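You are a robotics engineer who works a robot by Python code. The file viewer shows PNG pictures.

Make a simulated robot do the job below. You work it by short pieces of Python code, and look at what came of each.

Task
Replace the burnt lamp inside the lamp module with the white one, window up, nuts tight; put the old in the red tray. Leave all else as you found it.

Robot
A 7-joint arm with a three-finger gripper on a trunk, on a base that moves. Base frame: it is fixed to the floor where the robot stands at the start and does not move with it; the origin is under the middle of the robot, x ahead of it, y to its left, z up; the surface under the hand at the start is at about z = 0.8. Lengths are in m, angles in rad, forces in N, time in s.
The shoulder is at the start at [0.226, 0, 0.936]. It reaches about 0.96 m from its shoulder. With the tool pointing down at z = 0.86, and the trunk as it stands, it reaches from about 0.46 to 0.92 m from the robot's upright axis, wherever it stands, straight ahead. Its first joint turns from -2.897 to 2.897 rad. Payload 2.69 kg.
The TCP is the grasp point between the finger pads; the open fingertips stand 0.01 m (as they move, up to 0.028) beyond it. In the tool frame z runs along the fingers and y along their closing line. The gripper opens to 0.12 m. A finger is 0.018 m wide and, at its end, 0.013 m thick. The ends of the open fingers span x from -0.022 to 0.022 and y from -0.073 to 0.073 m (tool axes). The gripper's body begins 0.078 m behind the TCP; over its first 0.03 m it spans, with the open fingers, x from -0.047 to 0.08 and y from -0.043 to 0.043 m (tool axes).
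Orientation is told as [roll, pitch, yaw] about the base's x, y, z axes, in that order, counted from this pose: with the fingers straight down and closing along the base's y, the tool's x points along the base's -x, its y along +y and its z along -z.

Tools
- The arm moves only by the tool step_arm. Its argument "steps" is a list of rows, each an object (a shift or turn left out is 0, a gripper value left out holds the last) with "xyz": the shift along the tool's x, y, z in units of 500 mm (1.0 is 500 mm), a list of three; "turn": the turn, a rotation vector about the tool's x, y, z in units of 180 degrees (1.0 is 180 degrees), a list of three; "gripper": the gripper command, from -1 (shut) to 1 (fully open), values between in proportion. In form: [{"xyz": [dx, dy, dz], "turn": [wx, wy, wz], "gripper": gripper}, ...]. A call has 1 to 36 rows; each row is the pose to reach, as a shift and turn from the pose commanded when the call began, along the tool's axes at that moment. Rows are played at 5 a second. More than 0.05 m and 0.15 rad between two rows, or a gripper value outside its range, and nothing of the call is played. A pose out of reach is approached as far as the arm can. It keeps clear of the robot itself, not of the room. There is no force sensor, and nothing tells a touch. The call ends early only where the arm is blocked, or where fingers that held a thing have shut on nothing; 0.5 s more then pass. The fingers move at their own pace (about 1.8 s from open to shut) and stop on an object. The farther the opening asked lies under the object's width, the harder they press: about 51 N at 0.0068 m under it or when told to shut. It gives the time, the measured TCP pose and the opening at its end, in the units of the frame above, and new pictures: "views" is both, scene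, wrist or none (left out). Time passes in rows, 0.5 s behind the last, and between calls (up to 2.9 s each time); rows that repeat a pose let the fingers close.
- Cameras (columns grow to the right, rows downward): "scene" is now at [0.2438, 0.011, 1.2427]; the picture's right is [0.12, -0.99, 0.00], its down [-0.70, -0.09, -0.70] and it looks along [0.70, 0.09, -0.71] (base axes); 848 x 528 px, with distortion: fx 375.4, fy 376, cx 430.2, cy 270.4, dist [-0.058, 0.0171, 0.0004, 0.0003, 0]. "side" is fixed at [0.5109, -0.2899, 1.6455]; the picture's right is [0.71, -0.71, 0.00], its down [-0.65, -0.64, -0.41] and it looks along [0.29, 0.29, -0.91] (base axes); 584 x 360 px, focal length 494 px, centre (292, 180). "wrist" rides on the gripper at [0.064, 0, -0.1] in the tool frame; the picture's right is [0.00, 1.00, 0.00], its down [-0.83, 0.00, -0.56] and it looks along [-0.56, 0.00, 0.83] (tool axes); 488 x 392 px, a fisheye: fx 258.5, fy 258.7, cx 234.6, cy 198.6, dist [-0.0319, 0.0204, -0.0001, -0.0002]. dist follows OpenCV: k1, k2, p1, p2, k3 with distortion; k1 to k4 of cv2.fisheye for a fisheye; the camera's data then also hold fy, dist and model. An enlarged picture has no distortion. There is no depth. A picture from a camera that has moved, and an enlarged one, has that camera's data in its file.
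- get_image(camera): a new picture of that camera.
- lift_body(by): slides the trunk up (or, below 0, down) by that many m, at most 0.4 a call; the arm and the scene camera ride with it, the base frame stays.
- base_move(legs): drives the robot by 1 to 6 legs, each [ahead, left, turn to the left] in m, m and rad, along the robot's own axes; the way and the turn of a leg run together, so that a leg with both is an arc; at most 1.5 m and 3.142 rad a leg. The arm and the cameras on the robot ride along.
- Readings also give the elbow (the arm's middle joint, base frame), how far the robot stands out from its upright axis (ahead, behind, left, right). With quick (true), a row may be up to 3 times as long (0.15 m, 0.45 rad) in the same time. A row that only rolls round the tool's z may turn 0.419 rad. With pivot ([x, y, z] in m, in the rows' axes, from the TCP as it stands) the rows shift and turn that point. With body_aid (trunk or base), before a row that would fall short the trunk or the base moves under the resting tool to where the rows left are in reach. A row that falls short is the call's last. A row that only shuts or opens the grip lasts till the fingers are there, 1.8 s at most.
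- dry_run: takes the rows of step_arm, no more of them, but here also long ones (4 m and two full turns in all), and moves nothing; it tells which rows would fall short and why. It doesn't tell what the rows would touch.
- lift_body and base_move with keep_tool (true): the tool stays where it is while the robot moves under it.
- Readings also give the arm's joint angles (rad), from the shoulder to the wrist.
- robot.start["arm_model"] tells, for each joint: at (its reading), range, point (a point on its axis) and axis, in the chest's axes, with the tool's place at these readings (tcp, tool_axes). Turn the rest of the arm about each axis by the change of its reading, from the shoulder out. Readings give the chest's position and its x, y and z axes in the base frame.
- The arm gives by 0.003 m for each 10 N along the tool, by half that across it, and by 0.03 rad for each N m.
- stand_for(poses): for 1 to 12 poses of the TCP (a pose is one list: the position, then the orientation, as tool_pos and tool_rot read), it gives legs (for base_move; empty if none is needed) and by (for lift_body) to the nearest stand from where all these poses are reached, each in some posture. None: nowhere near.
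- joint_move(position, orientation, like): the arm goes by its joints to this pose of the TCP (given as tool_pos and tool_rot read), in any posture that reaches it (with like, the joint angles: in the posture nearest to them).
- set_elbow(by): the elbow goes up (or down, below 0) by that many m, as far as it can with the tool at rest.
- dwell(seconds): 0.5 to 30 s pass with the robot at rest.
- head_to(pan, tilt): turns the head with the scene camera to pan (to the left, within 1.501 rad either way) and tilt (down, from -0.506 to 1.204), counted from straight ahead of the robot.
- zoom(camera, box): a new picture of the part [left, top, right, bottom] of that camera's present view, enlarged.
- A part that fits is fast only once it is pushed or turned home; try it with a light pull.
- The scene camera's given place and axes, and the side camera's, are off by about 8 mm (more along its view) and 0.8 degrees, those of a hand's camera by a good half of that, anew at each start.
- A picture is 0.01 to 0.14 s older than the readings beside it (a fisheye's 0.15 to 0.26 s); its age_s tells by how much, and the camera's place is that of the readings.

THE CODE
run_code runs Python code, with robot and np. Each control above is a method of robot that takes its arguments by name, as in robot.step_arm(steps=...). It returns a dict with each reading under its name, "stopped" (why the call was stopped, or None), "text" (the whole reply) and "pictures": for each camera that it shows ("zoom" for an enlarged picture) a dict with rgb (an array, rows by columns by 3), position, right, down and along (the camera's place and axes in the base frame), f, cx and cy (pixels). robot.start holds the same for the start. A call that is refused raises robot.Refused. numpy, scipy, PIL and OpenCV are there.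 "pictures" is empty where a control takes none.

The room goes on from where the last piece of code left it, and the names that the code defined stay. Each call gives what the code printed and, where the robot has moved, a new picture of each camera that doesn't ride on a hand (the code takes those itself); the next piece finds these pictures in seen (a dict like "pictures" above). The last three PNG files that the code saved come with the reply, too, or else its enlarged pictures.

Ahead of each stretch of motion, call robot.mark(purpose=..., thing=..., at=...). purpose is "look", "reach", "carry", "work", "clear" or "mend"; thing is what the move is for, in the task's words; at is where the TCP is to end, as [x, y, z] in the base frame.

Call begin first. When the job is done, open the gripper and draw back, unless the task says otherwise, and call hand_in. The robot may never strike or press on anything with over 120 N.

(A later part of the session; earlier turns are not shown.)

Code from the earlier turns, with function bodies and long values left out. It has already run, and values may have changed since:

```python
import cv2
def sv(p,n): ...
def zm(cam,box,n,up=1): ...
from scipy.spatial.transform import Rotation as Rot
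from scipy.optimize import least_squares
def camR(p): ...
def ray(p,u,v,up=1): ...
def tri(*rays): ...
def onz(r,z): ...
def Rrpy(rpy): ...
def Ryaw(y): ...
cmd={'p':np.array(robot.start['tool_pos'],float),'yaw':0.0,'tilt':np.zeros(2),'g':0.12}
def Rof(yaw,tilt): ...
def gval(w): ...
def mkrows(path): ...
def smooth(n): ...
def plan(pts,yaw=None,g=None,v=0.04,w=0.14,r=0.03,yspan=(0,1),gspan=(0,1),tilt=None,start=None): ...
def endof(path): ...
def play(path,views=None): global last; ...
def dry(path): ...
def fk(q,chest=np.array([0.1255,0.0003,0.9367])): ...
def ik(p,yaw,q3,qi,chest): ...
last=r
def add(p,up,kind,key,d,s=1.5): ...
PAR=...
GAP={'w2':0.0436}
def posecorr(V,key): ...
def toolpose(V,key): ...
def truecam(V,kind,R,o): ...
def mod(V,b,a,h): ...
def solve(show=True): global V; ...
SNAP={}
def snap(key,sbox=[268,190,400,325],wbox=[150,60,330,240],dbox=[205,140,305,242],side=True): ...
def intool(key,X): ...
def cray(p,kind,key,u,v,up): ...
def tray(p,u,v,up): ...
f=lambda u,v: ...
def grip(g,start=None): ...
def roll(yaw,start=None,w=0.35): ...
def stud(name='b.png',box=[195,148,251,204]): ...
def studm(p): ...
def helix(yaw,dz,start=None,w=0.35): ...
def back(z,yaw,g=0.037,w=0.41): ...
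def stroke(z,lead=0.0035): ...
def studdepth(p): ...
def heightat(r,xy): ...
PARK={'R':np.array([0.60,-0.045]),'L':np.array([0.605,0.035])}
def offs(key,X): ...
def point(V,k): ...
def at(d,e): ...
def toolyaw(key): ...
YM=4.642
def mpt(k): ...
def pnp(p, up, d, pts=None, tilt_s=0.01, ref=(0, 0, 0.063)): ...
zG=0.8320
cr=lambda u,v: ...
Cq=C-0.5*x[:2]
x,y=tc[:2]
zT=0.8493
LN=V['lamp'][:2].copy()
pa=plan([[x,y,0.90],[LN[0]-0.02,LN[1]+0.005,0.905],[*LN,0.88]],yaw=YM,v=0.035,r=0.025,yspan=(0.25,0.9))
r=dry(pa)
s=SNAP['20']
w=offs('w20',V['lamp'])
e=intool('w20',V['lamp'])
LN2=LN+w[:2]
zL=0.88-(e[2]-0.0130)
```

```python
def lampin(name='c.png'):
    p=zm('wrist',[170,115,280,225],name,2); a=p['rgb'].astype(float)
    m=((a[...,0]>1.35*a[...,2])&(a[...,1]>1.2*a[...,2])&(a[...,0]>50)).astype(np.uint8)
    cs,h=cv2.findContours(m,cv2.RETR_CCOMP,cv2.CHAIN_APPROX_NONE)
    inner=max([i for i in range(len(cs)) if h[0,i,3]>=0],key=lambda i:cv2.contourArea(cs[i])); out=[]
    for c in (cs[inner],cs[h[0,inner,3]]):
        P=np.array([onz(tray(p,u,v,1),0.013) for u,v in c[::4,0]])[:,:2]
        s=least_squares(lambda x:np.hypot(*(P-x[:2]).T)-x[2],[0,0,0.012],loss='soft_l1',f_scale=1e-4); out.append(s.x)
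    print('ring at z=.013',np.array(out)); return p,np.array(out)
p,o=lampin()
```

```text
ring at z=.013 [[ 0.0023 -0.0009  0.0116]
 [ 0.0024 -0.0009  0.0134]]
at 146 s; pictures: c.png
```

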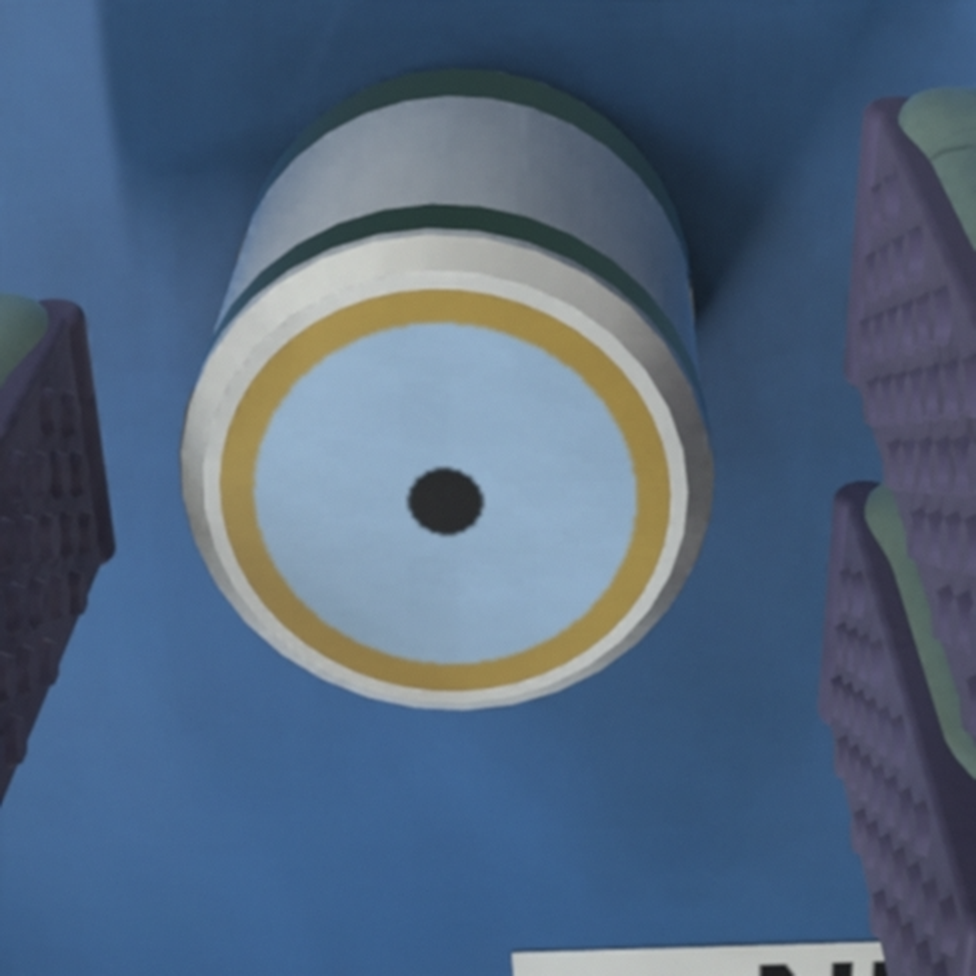

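```python
LN3=LN2+(Ryaw(YM)@np.array([0.0026,-0.0011,0]))[:2]
a=[(np.array([*LN3,zL+0.0005]),YM,0.039,cmd['tilt'])]; a+=grip(0.0275,endof(a)); play(a)
p,oIn=lampin('b.png'); assert 0.029<last['finger_gap']<0.034
pa=plan([[*LN3,0.90],[0.75,-0.33,0.95],[Cq[0],-0.1,0.96],[*Cq,0.96],[*Cq,0.93]],v=0.035,r=0.018)
pa+=plan([[*Cq,0.892]],v=0.012,start=endof(pa))
r=dry(pa); assert 'every row' in r['text']; print(np.array([q[0] for q in pa[-13:]]))
robot.mark(purpose='carry',thing='white lamp',at=[*Cq,0.870]); play(pa)
```

```text
t 146.8 cmd [ 0.8852 -0.4458  0.8505] 4.642 pos [0.8857, -0.4475, 0.8504] rot [0.001, -0.001, -1.645] gap 0.0315 
   q [-0.183, 1.871, 1.611, 1.124, 1.281, 1.663, -2.447] elbow [0.6508, -0.1753, 1.0406] chest [0.2058, -0.2023, 0.9365]
ring at z=.013 [[-0.0021 -0.0003  0.0116]
 [-0.002  -0.0003  0.0134]]
every row is in reach
[[ 0.713  -0.1319  0.9586]
 [ 0.7078 -0.0986  0.9598]
 [ 0.7071 -0.065   0.96  ]
 [ 0.7071 -0.0313  0.96  ]
 [ 0.7071 -0.0003  0.9557]
 [ 0.7071  0.0036  0.9366]
 [ 0.7071  0.0036  0.93  ]
 [ 0.7071  0.0036  0.9278]
 [ 0.7071  0.0036  0.9213]
 [ 0.7071  0.0036  0.911 ]
 [ 0.7071  0.0036  0.9007]
 [ 0.7071  0.0036  0.8942]
 [ 0.7071  0.0036  0.892 ]]
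t 152.3 cmd [0.7071 0.0036 0.892 ] 4.642 pos [0.7056, 0.0023, 0.8903] rot [0.001, 0.001, -1.644] gap 0.0315 
   q [-1.454, 1.852, 1.278, 1.852, 1.213, 1.761, -1.972] elbow [0.3793, 0.1325, 1.0481] chest [0.2058, -0.2023, 0.9358]
at 152 s; pictures: scene, side, b.png
```

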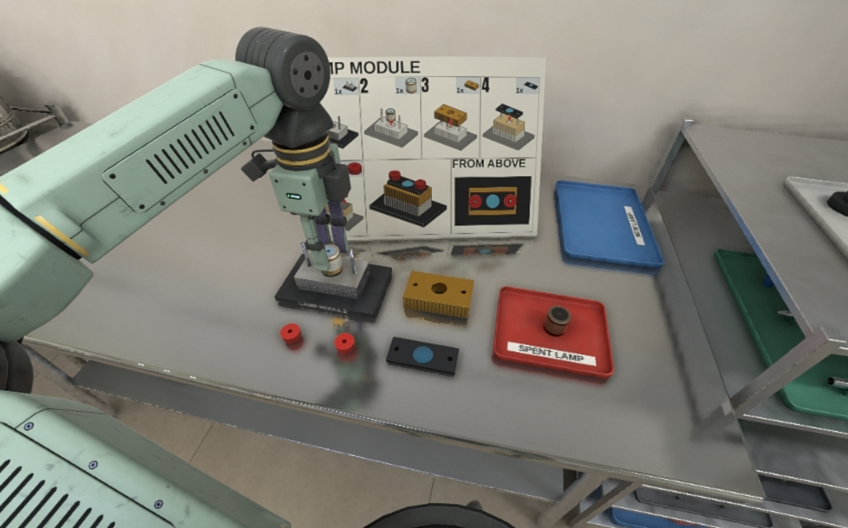

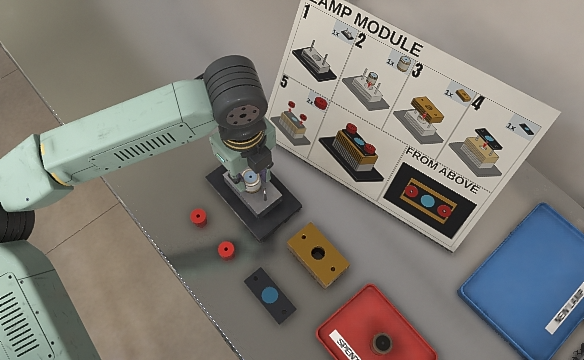

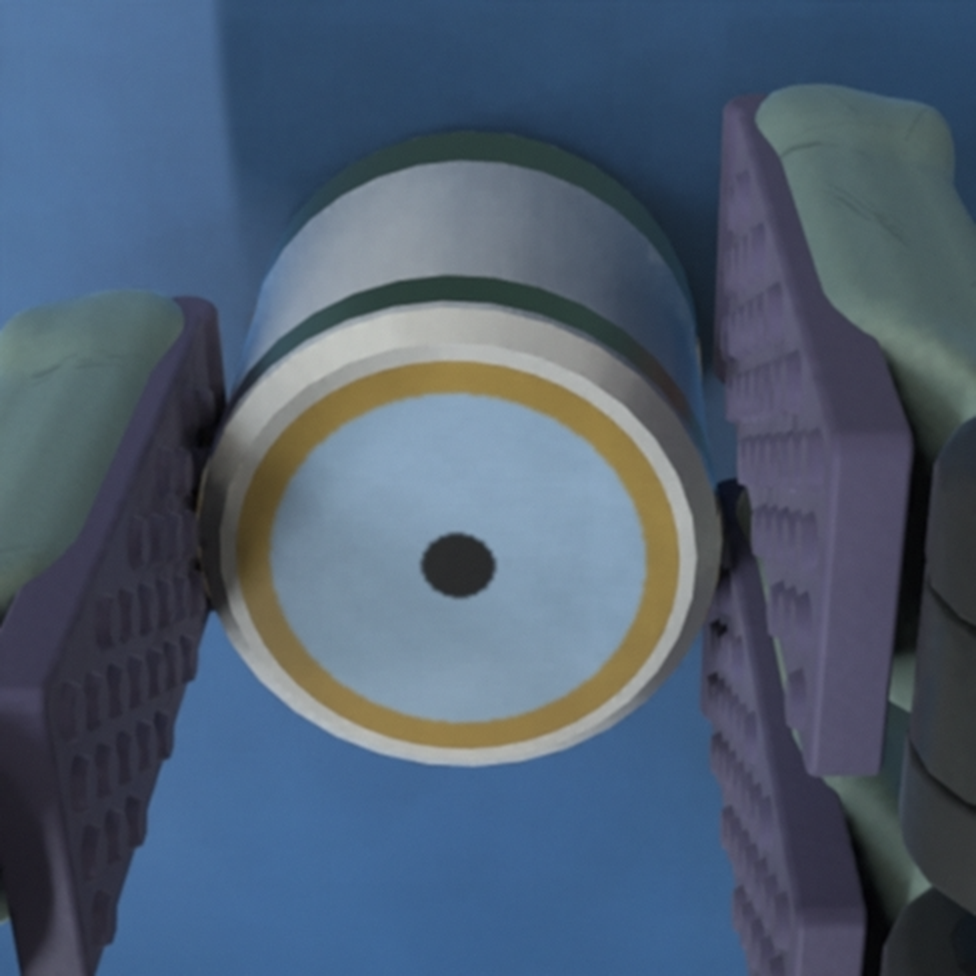

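```python
p,oIn=lampin('b.png'); s=snap('21',sbox=[275,200,385,300],wbox=[110,20,350,260],side=False)
```

```text
ring at z=.013 [[-0.0021 -0.0001  0.0116]
 [-0.0021 -0.0001  0.0134]]
at 152 s; pictures: b.png, a.png, c.png
```

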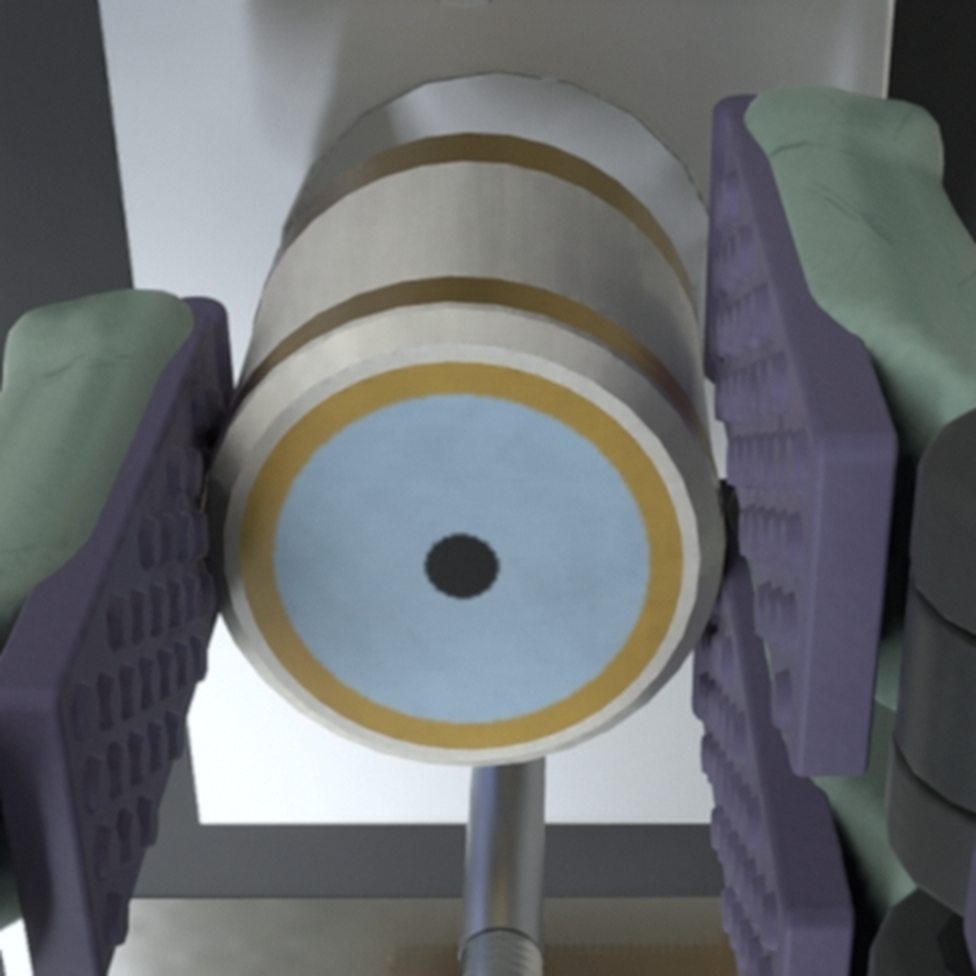

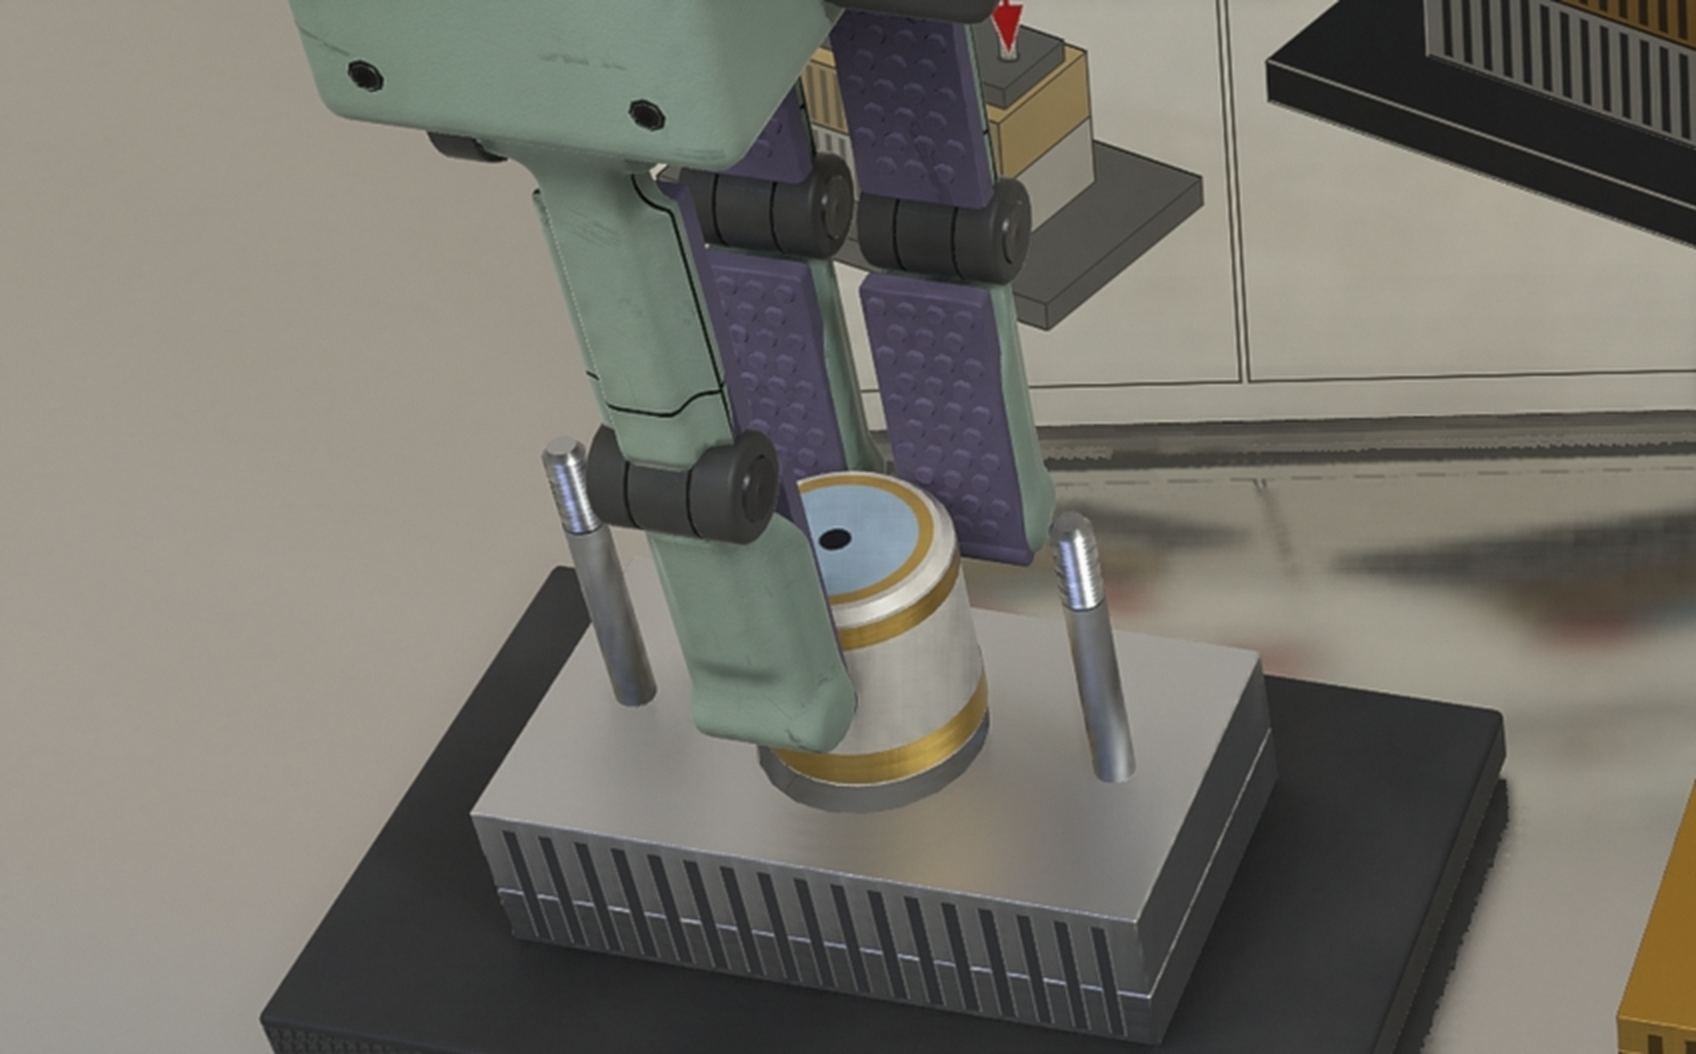

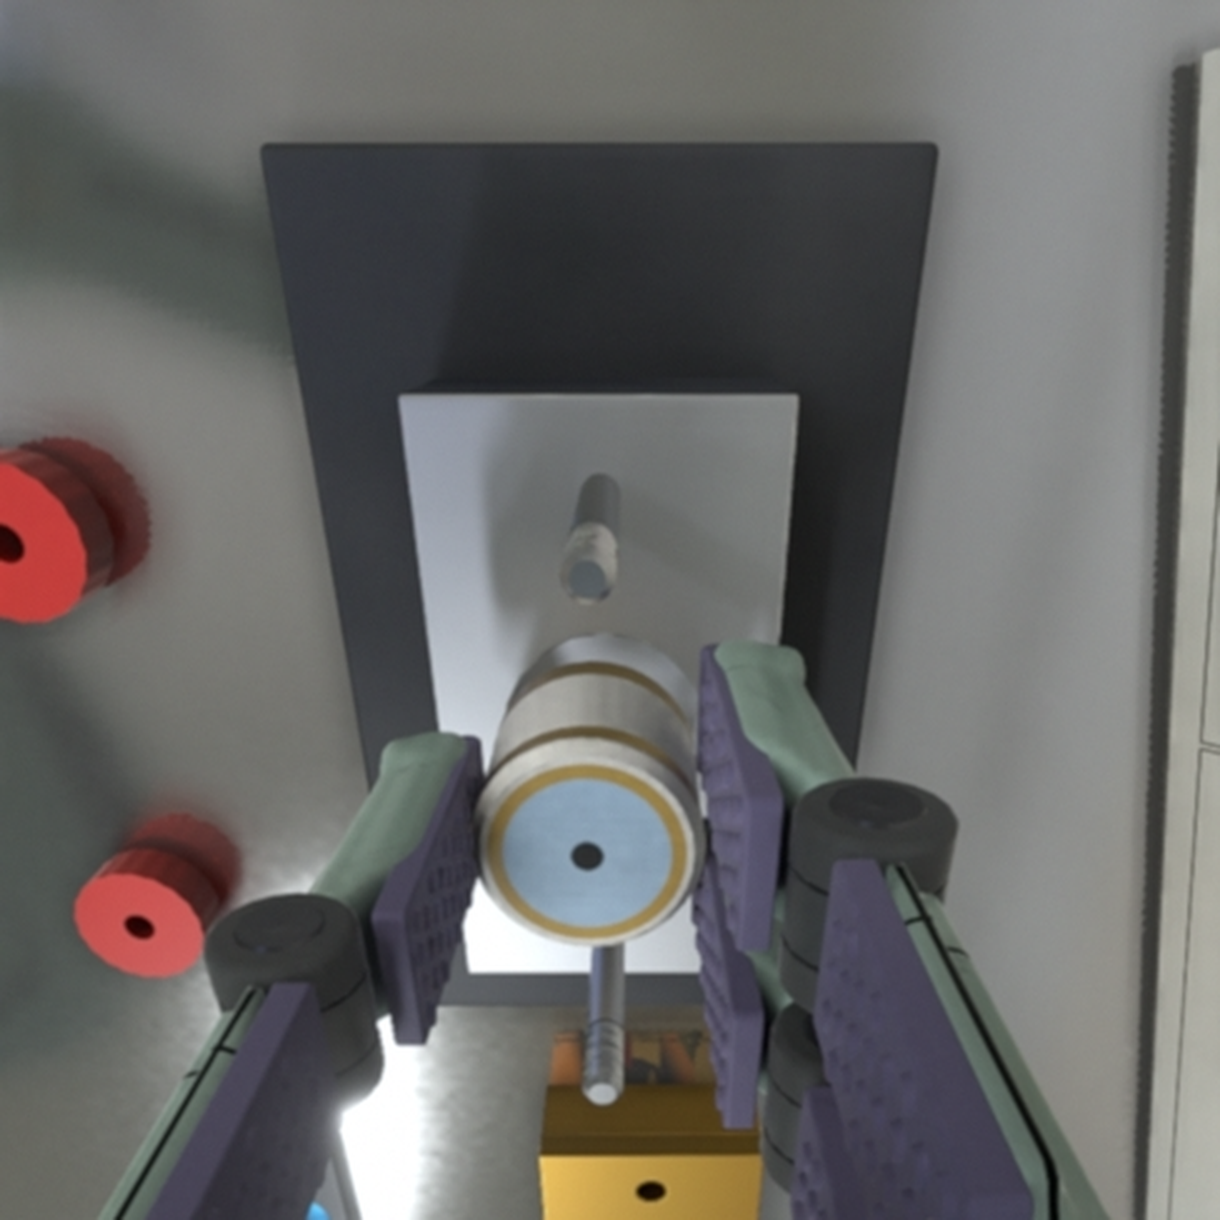

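```python
ref=(0,0,0.0371)
x18,e18=pnp(SNAP['18']['w'],2.5,dict(baseFL=(197,127),baseBL=(974,131),stFL=(353,419),stBL=(812,420),stFR=(442,1046),studL=(560,651),studR=(583,1215)),ref=ref)
x19,e19=pnp(SNAP['19']['w'],2.5,dict(baseFL=(262,146),baseBL=(935,150),stFL=(399,398),stBL=(795,399),stFR=(467,969),studL=(584,582),studR=(598,1089)),ref=ref)
x21,e21=pnp(SNAP['21']['w'],2.5,dict(baseFL=(260,144),baseBL=(939,144),stFL=(399,395),stBL=(798,395),stFR=(470,973),studL=(587,580),studR=(601,1094)),ref=ref)
zo=x18[2]-0.0553
print('old top',onz(tray(SNAP['18']['w'],588,854,2.5),zo),'new top',onz(tray(SNAP['21']['w'],587,856,2.5),zo))
p=SNAP['21']['s']
add(p,2,'scene','s21',at(dict(baseFL=(260,1018),baseBR=(1503,711),stFL=(471,813),stFR=(1138,920),stBR=(1258,651),studL=(561,444),studR=(1071,522)),'1'),1.5)
solve(False); c1=point(V,'ctr@1')
print(onz(cray(p,'scene','s21',835,539,2),c1[2]+x21[2]-zo)-c1)
```

```text
tool in module [0.0001 0.0012 0.0672] yaw err 0.0047 tilt [-0.0022  0.0018] ref in tool [-0.0012 -0.      0.0301] rms 0.54
tool in module [-0.001   0.0013  0.0907] yaw err 0.0044 tilt [-0.0041 -0.0005] ref in tool [-0.0011  0.001   0.0536] rms 0.53
tool in module [-0.0015  0.0007  0.0891] yaw err 0.0002 tilt [-0.0009 -0.0004] ref in tool [-0.0006  0.0015  0.052 ] rms 0.45
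old top [-0.0012  0.0002  0.0119] new top [-0.0015  0.0001  0.0119]
rms 0.6329721761645261 [('s2', 'sbFR', array([2.7, 2. ])), ('d', 'plFR', array([0.5, 2.9]))]
[-0.0025 -0.0024  0.0773]
at 152 s; pictures: none, as the robot has not moved
```

```python
Cn=Cq+[0.0015,0.0012]
robot.mark(purpose='carry',thing='white lamp into its seat',at=[*Cn,0.870])
play([(np.array([*Cn,0.8905]),YM,None,cmd['tilt']),(np.array([*Cn,0.8890]),YM,None,cmd['tilt'])])
```

```text
t 153.0 cmd [0.7086 0.0048 0.889 ] 4.642 pos [0.7085, 0.0031, 0.8886] rot [-0.001, -0.001, -1.645] gap 0.0315 
   q [-1.452, 1.847, 1.285, 1.85, 1.218, 1.758, -1.97] elbow [0.3809, 0.1348, 1.0449] chest [0.2058, -0.2023, 0.9358]
at 153 s; pictures: scene, side
```

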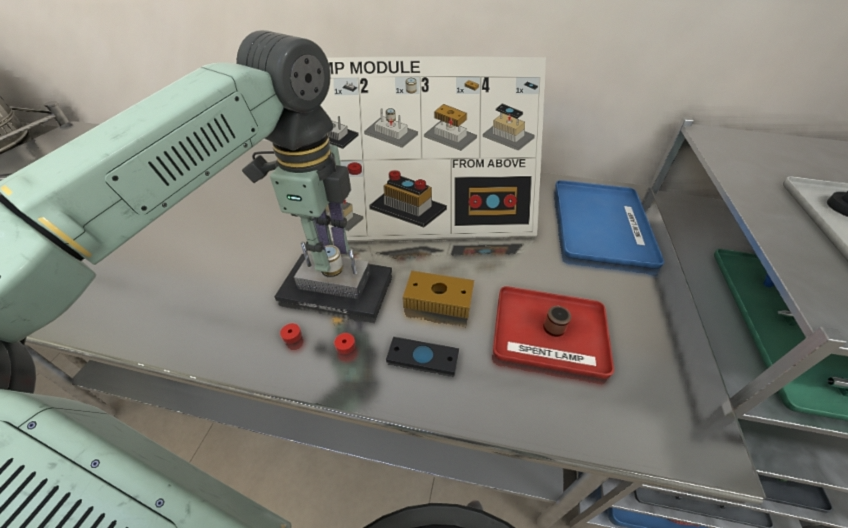

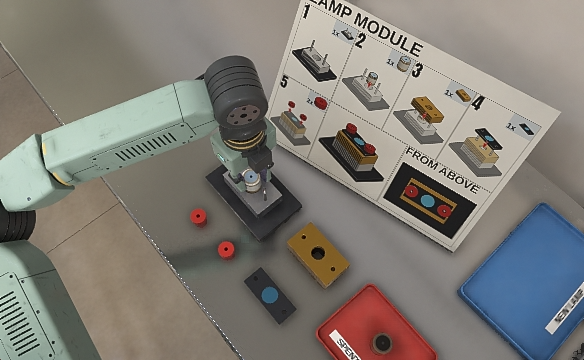

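```python
s=snap('22',sbox=[300,235,365,290],wbox=[110,20,350,260],side=False)
```

```text
at 153 s; pictures: a.png, c.png
```

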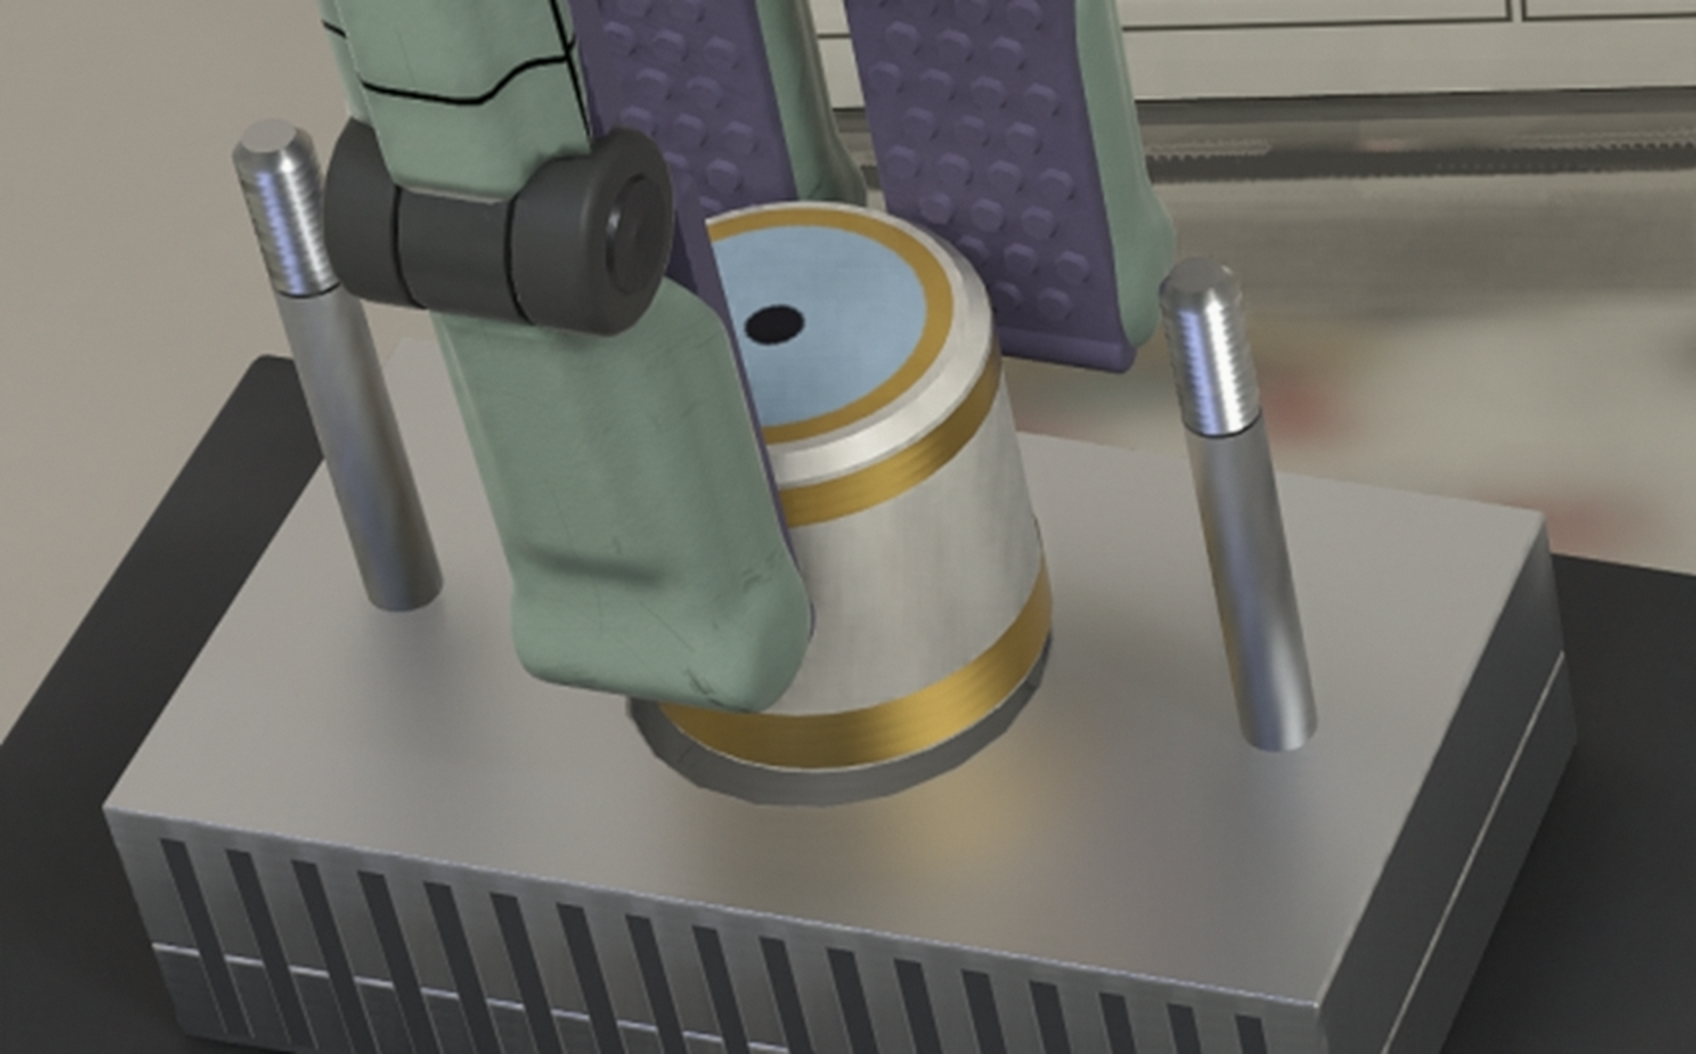

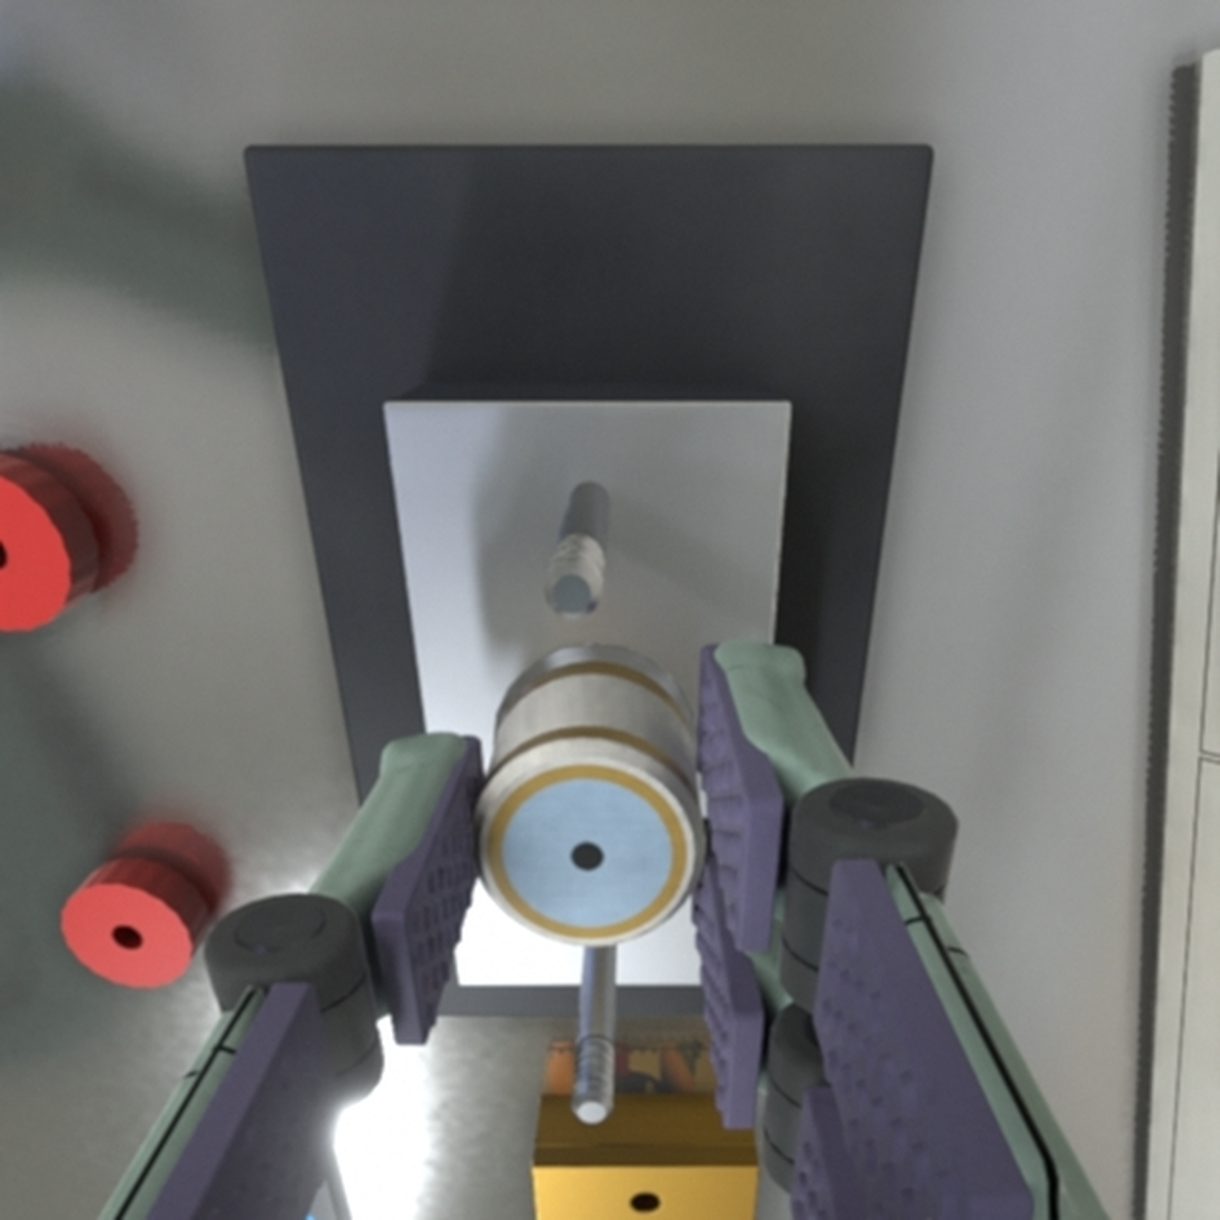

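```python
x22,e22=pnp(SNAP['22']['w'],2.5,dict(baseFL=(244,146),baseBL=(935,145),stFL=(384,402),stBL=(792,402),stFR=(460,985),studL=(571,594),studR=(591,1111)),ref=ref)
def cw(p,u,v,up,xm):
    o,d=tray(p,u,v,up); Rt=Rof(xm[3],xm[4:]); Rm=Rot.from_euler('z',V['yaw'][0]+V['m1'][2]).as_matrix()
    return point(V,'ctr@1')+Rm@(xm[:3]+Rt@o),Rm@Rt@d
print('new',*[q for q in tri(cw(SNAP['22']['w'],587,856,2.5,x22),cray(SNAP['22']['s'],'scene','s21',774,325,2))],c1)
print('old',*[q for q in tri(cw(SNAP['18']['w'],588,854,2.5,x18),cray(SNAP['open']['s'],'scene','s16',849,401,2))])
```

```text
tool in module [-0.      0.0013  0.086 ] yaw err -0.0002 tilt [-0.0025  0.0013] ref in tool [-0.0011  0.0001  0.0489] rms 0.74
new [0.7071 0.0012 0.8751] [0.0002 0.0002] [0.7071 0.0023 0.8022]
old [0.7073 0.0024 0.8575] [0.0001 0.0001]
at 153 s; pictures: none, as the robot has not moved
```

```python
Cn=Cn+[0.0001,0.0009]
def down(xy,zs,yaw=None): return [(np.array([*xy,z]),cmd['yaw'] if yaw is None else yaw,None,np.array(cmd['tilt'])) for z in zs]
play(down(Cn,[0.8885,0.887,0.8855,0.8835,0.881]))
lag=last['tool_pos'][2]-cmd['p'][2]; print('lag',lag)
if lag<0.002:
    play(down(Cn,[0.878,0.874,0.8715,0.870]))
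s=snap('23',sbox=[300,235,365,290],wbox=[110,20,350,260],side=False)
```

```text
t 154.5 cmd [0.7087 0.0057 0.881 ] 4.642 pos [0.7079, 0.0027, 0.8804] rot [0.001, 0.001, -1.645] gap 0.0315 
   q [-1.452, 1.84, 1.297, 1.859, 1.23, 1.747, -1.97] elbow [0.3798, 0.1368, 1.0421] chest [0.2058, -0.2023, 0.9358]
lag -0.0006000000000000449
t 155.5 cmd [0.7087 0.0057 0.87  ] 4.642 pos [0.708, 0.006, 0.8701] rot [0.001, 0.001, -1.645] gap 0.0315 
   q [-1.457, 1.827, 1.312, 1.869, 1.246, 1.733, -1.97] elbow [0.3769, 0.1352, 1.0356] chest [0.2057, -0.2023, 0.9358]
at 156 s; pictures: scene, side, a.png, c.png
```

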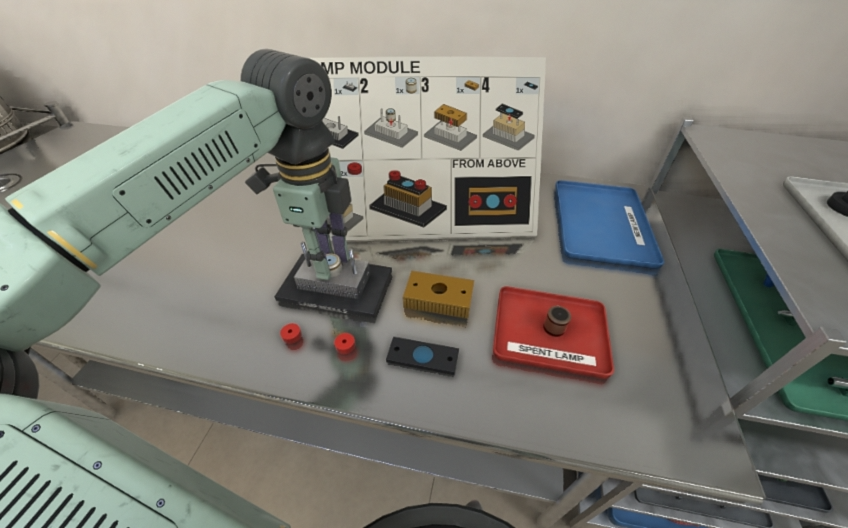

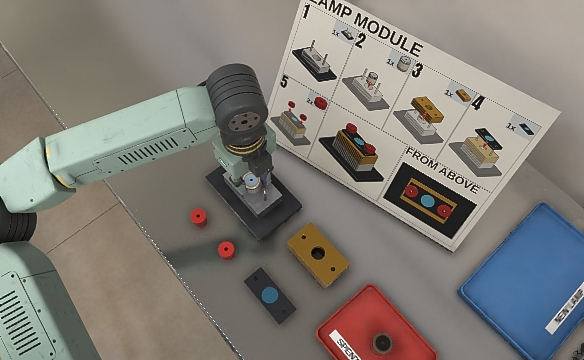

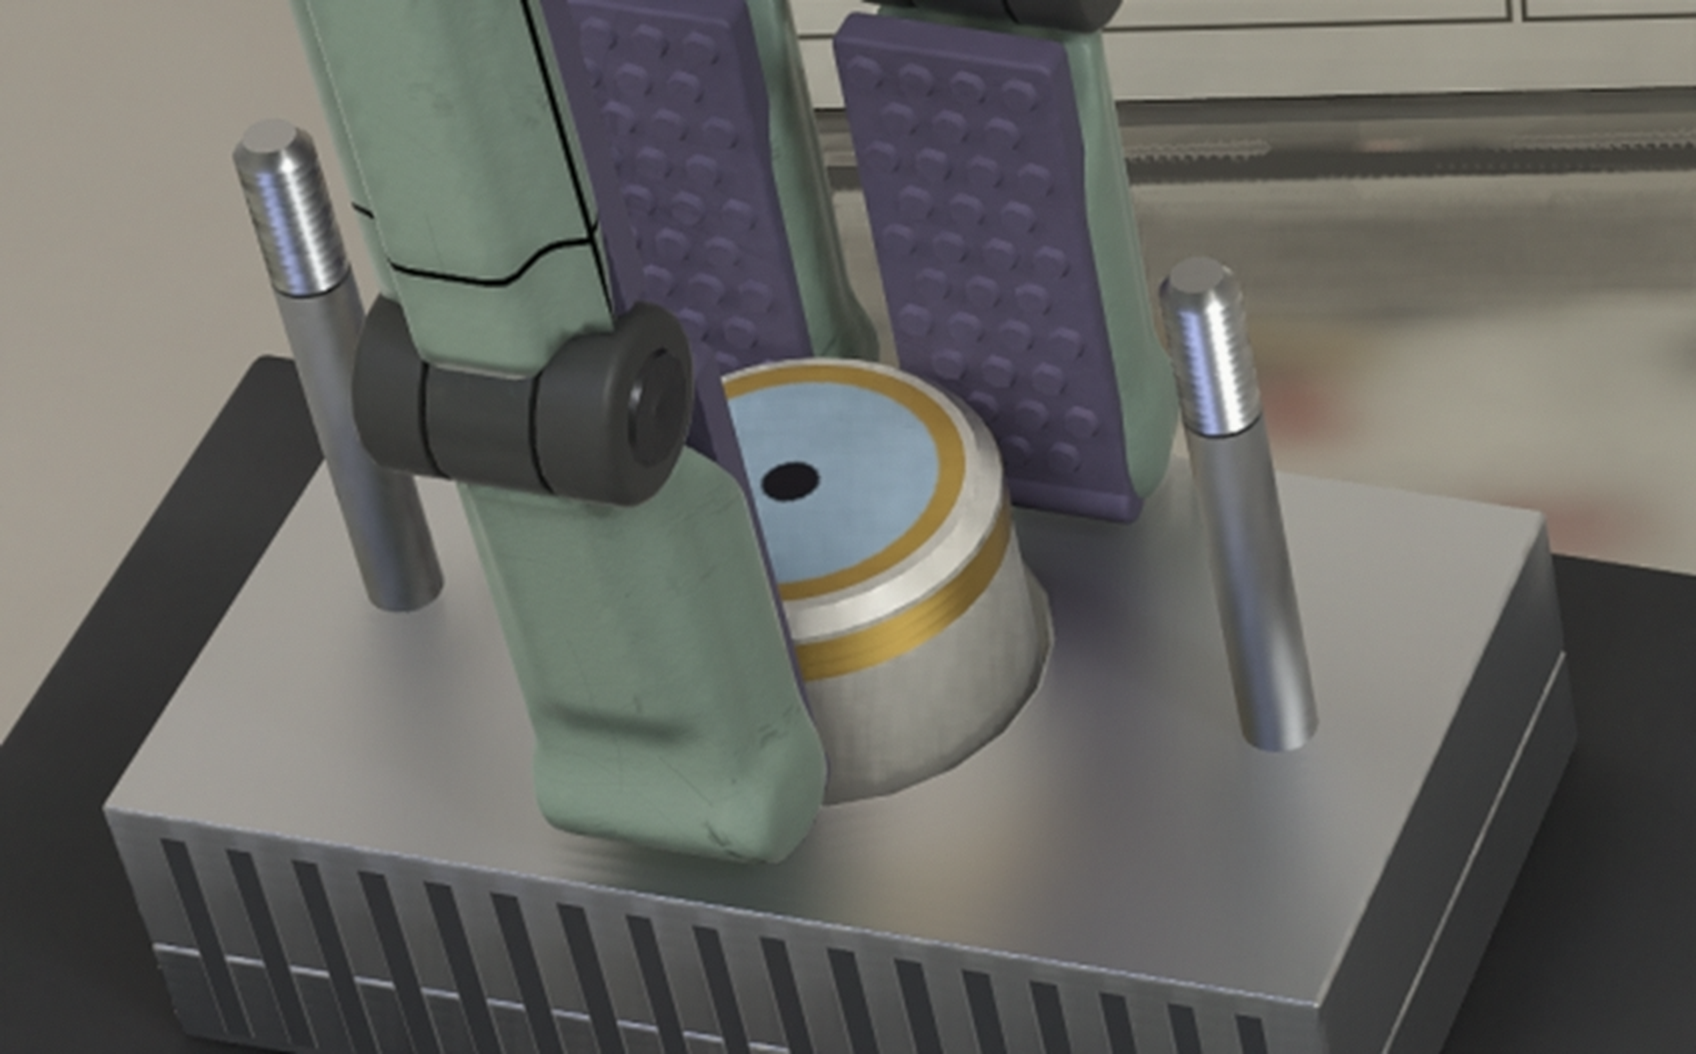

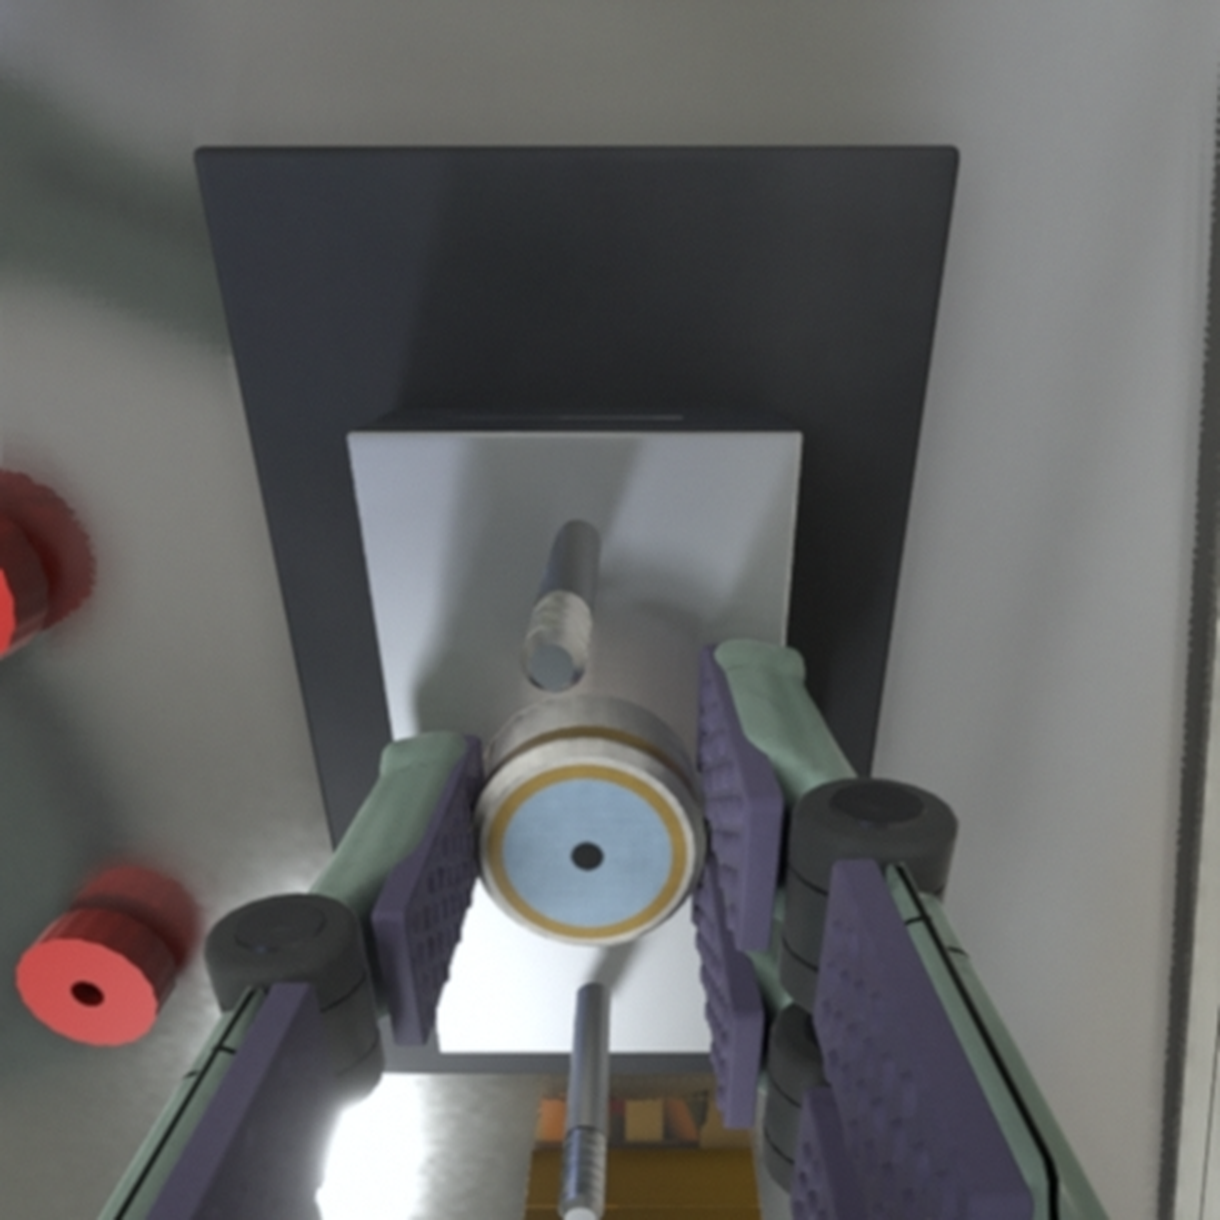

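```python
x23,e23=pnp(SNAP['23']['w'],2.5,dict(baseFL=(193,147),baseBL=(961,146),stFL=(348,433),stBL=(803,432),stFR=(441,1052),studL=(550,666)),ref=ref)
T,er=tri(cw(SNAP['23']['w'],587,856,2.5,x23),cray(SNAP['23']['s'],'scene','s21',790,481,2)); print(T,er)
assert abs(T[2]-0.8575)<0.001
robot.mark(purpose='clear',thing='white lamp',at=[*Cn,0.93])
a=grip(0.048); a+=plan([[*Cn,0.905]],v=0.016); play(a)
x,y=PARK['G']
pa=plan([[*Cn,0.942],[x,-0.10,0.94],[x,y,0.895],[x,y,0.862]],g=0.072,v=0.032,r=0.018,gspan=(0.1,1))
pa+=plan([[x,y,zG+0.0005]],v=0.011,start=endof(pa))
r=dry(pa); assert 'every row' in r['text']
robot.mark(purpose='reach',thing='gold block of the lamp module',at=[x,y,zG]); play(pa)
```

```text
tool in module [0.0009 0.0028 0.0678] yaw err -0.0005 tilt [-0.0005  0.0016] ref in tool [-0.0027 -0.0008  0.0307] rms 0.74
[0.708  0.0033 0.8577] [0.0001 0.0001]
t 157.2 cmd [0.7087 0.0057 0.905 ] 4.642 pos [0.7089, 0.0031, 0.9063] rot [0.001, -0.001, -1.645] gap 0.0482 
   q [-1.449, 1.874, 1.264, 1.824, 1.192, 1.777, -1.96] elbow [0.3785, 0.1327, 1.0519] chest [0.2058, -0.2023, 0.9358]
every row is in reach
t 160.5 cmd [ 0.705  -0.163   0.8325] 4.642 pos [0.7025, -0.164, 0.8326] rot [0.001, 0.001, -1.645] gap 0.0723 
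   q [-1.21, 1.906, 1.391, 2.094, 1.192, 1.553, -2.41] elbow [0.4557, 0.1005, 1.0558] chest [0.2057, -0.2025, 0.936]
at 161 s; pictures: scene, side
```

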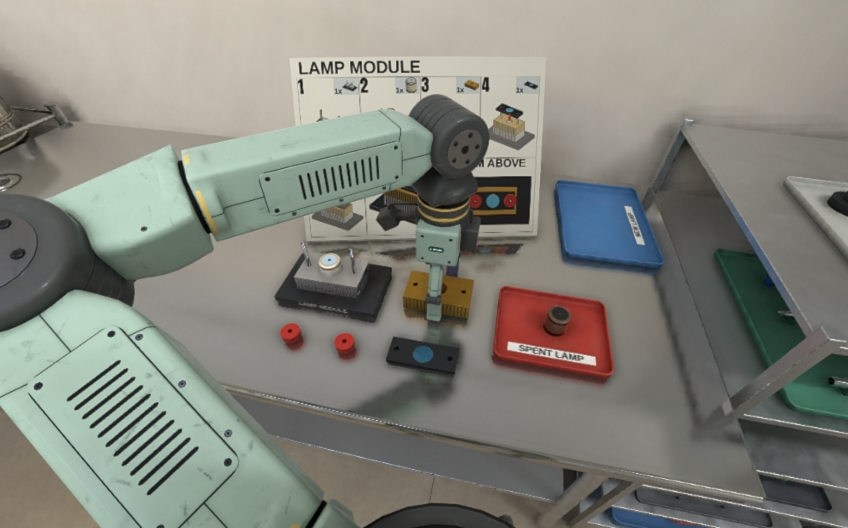

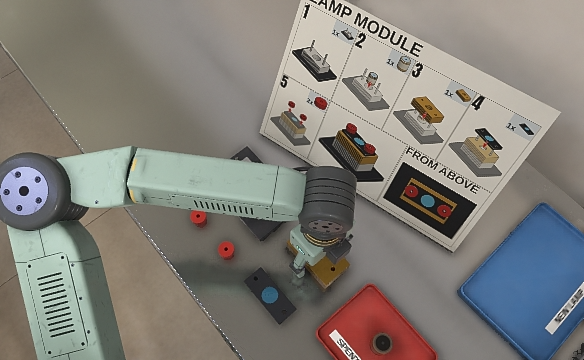

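```python
s=snap('24',sbox=[280,230,380,310],wbox=[110,20,350,260],side=False)
```

```text
at 161 s; pictures: a.png, c.png
```

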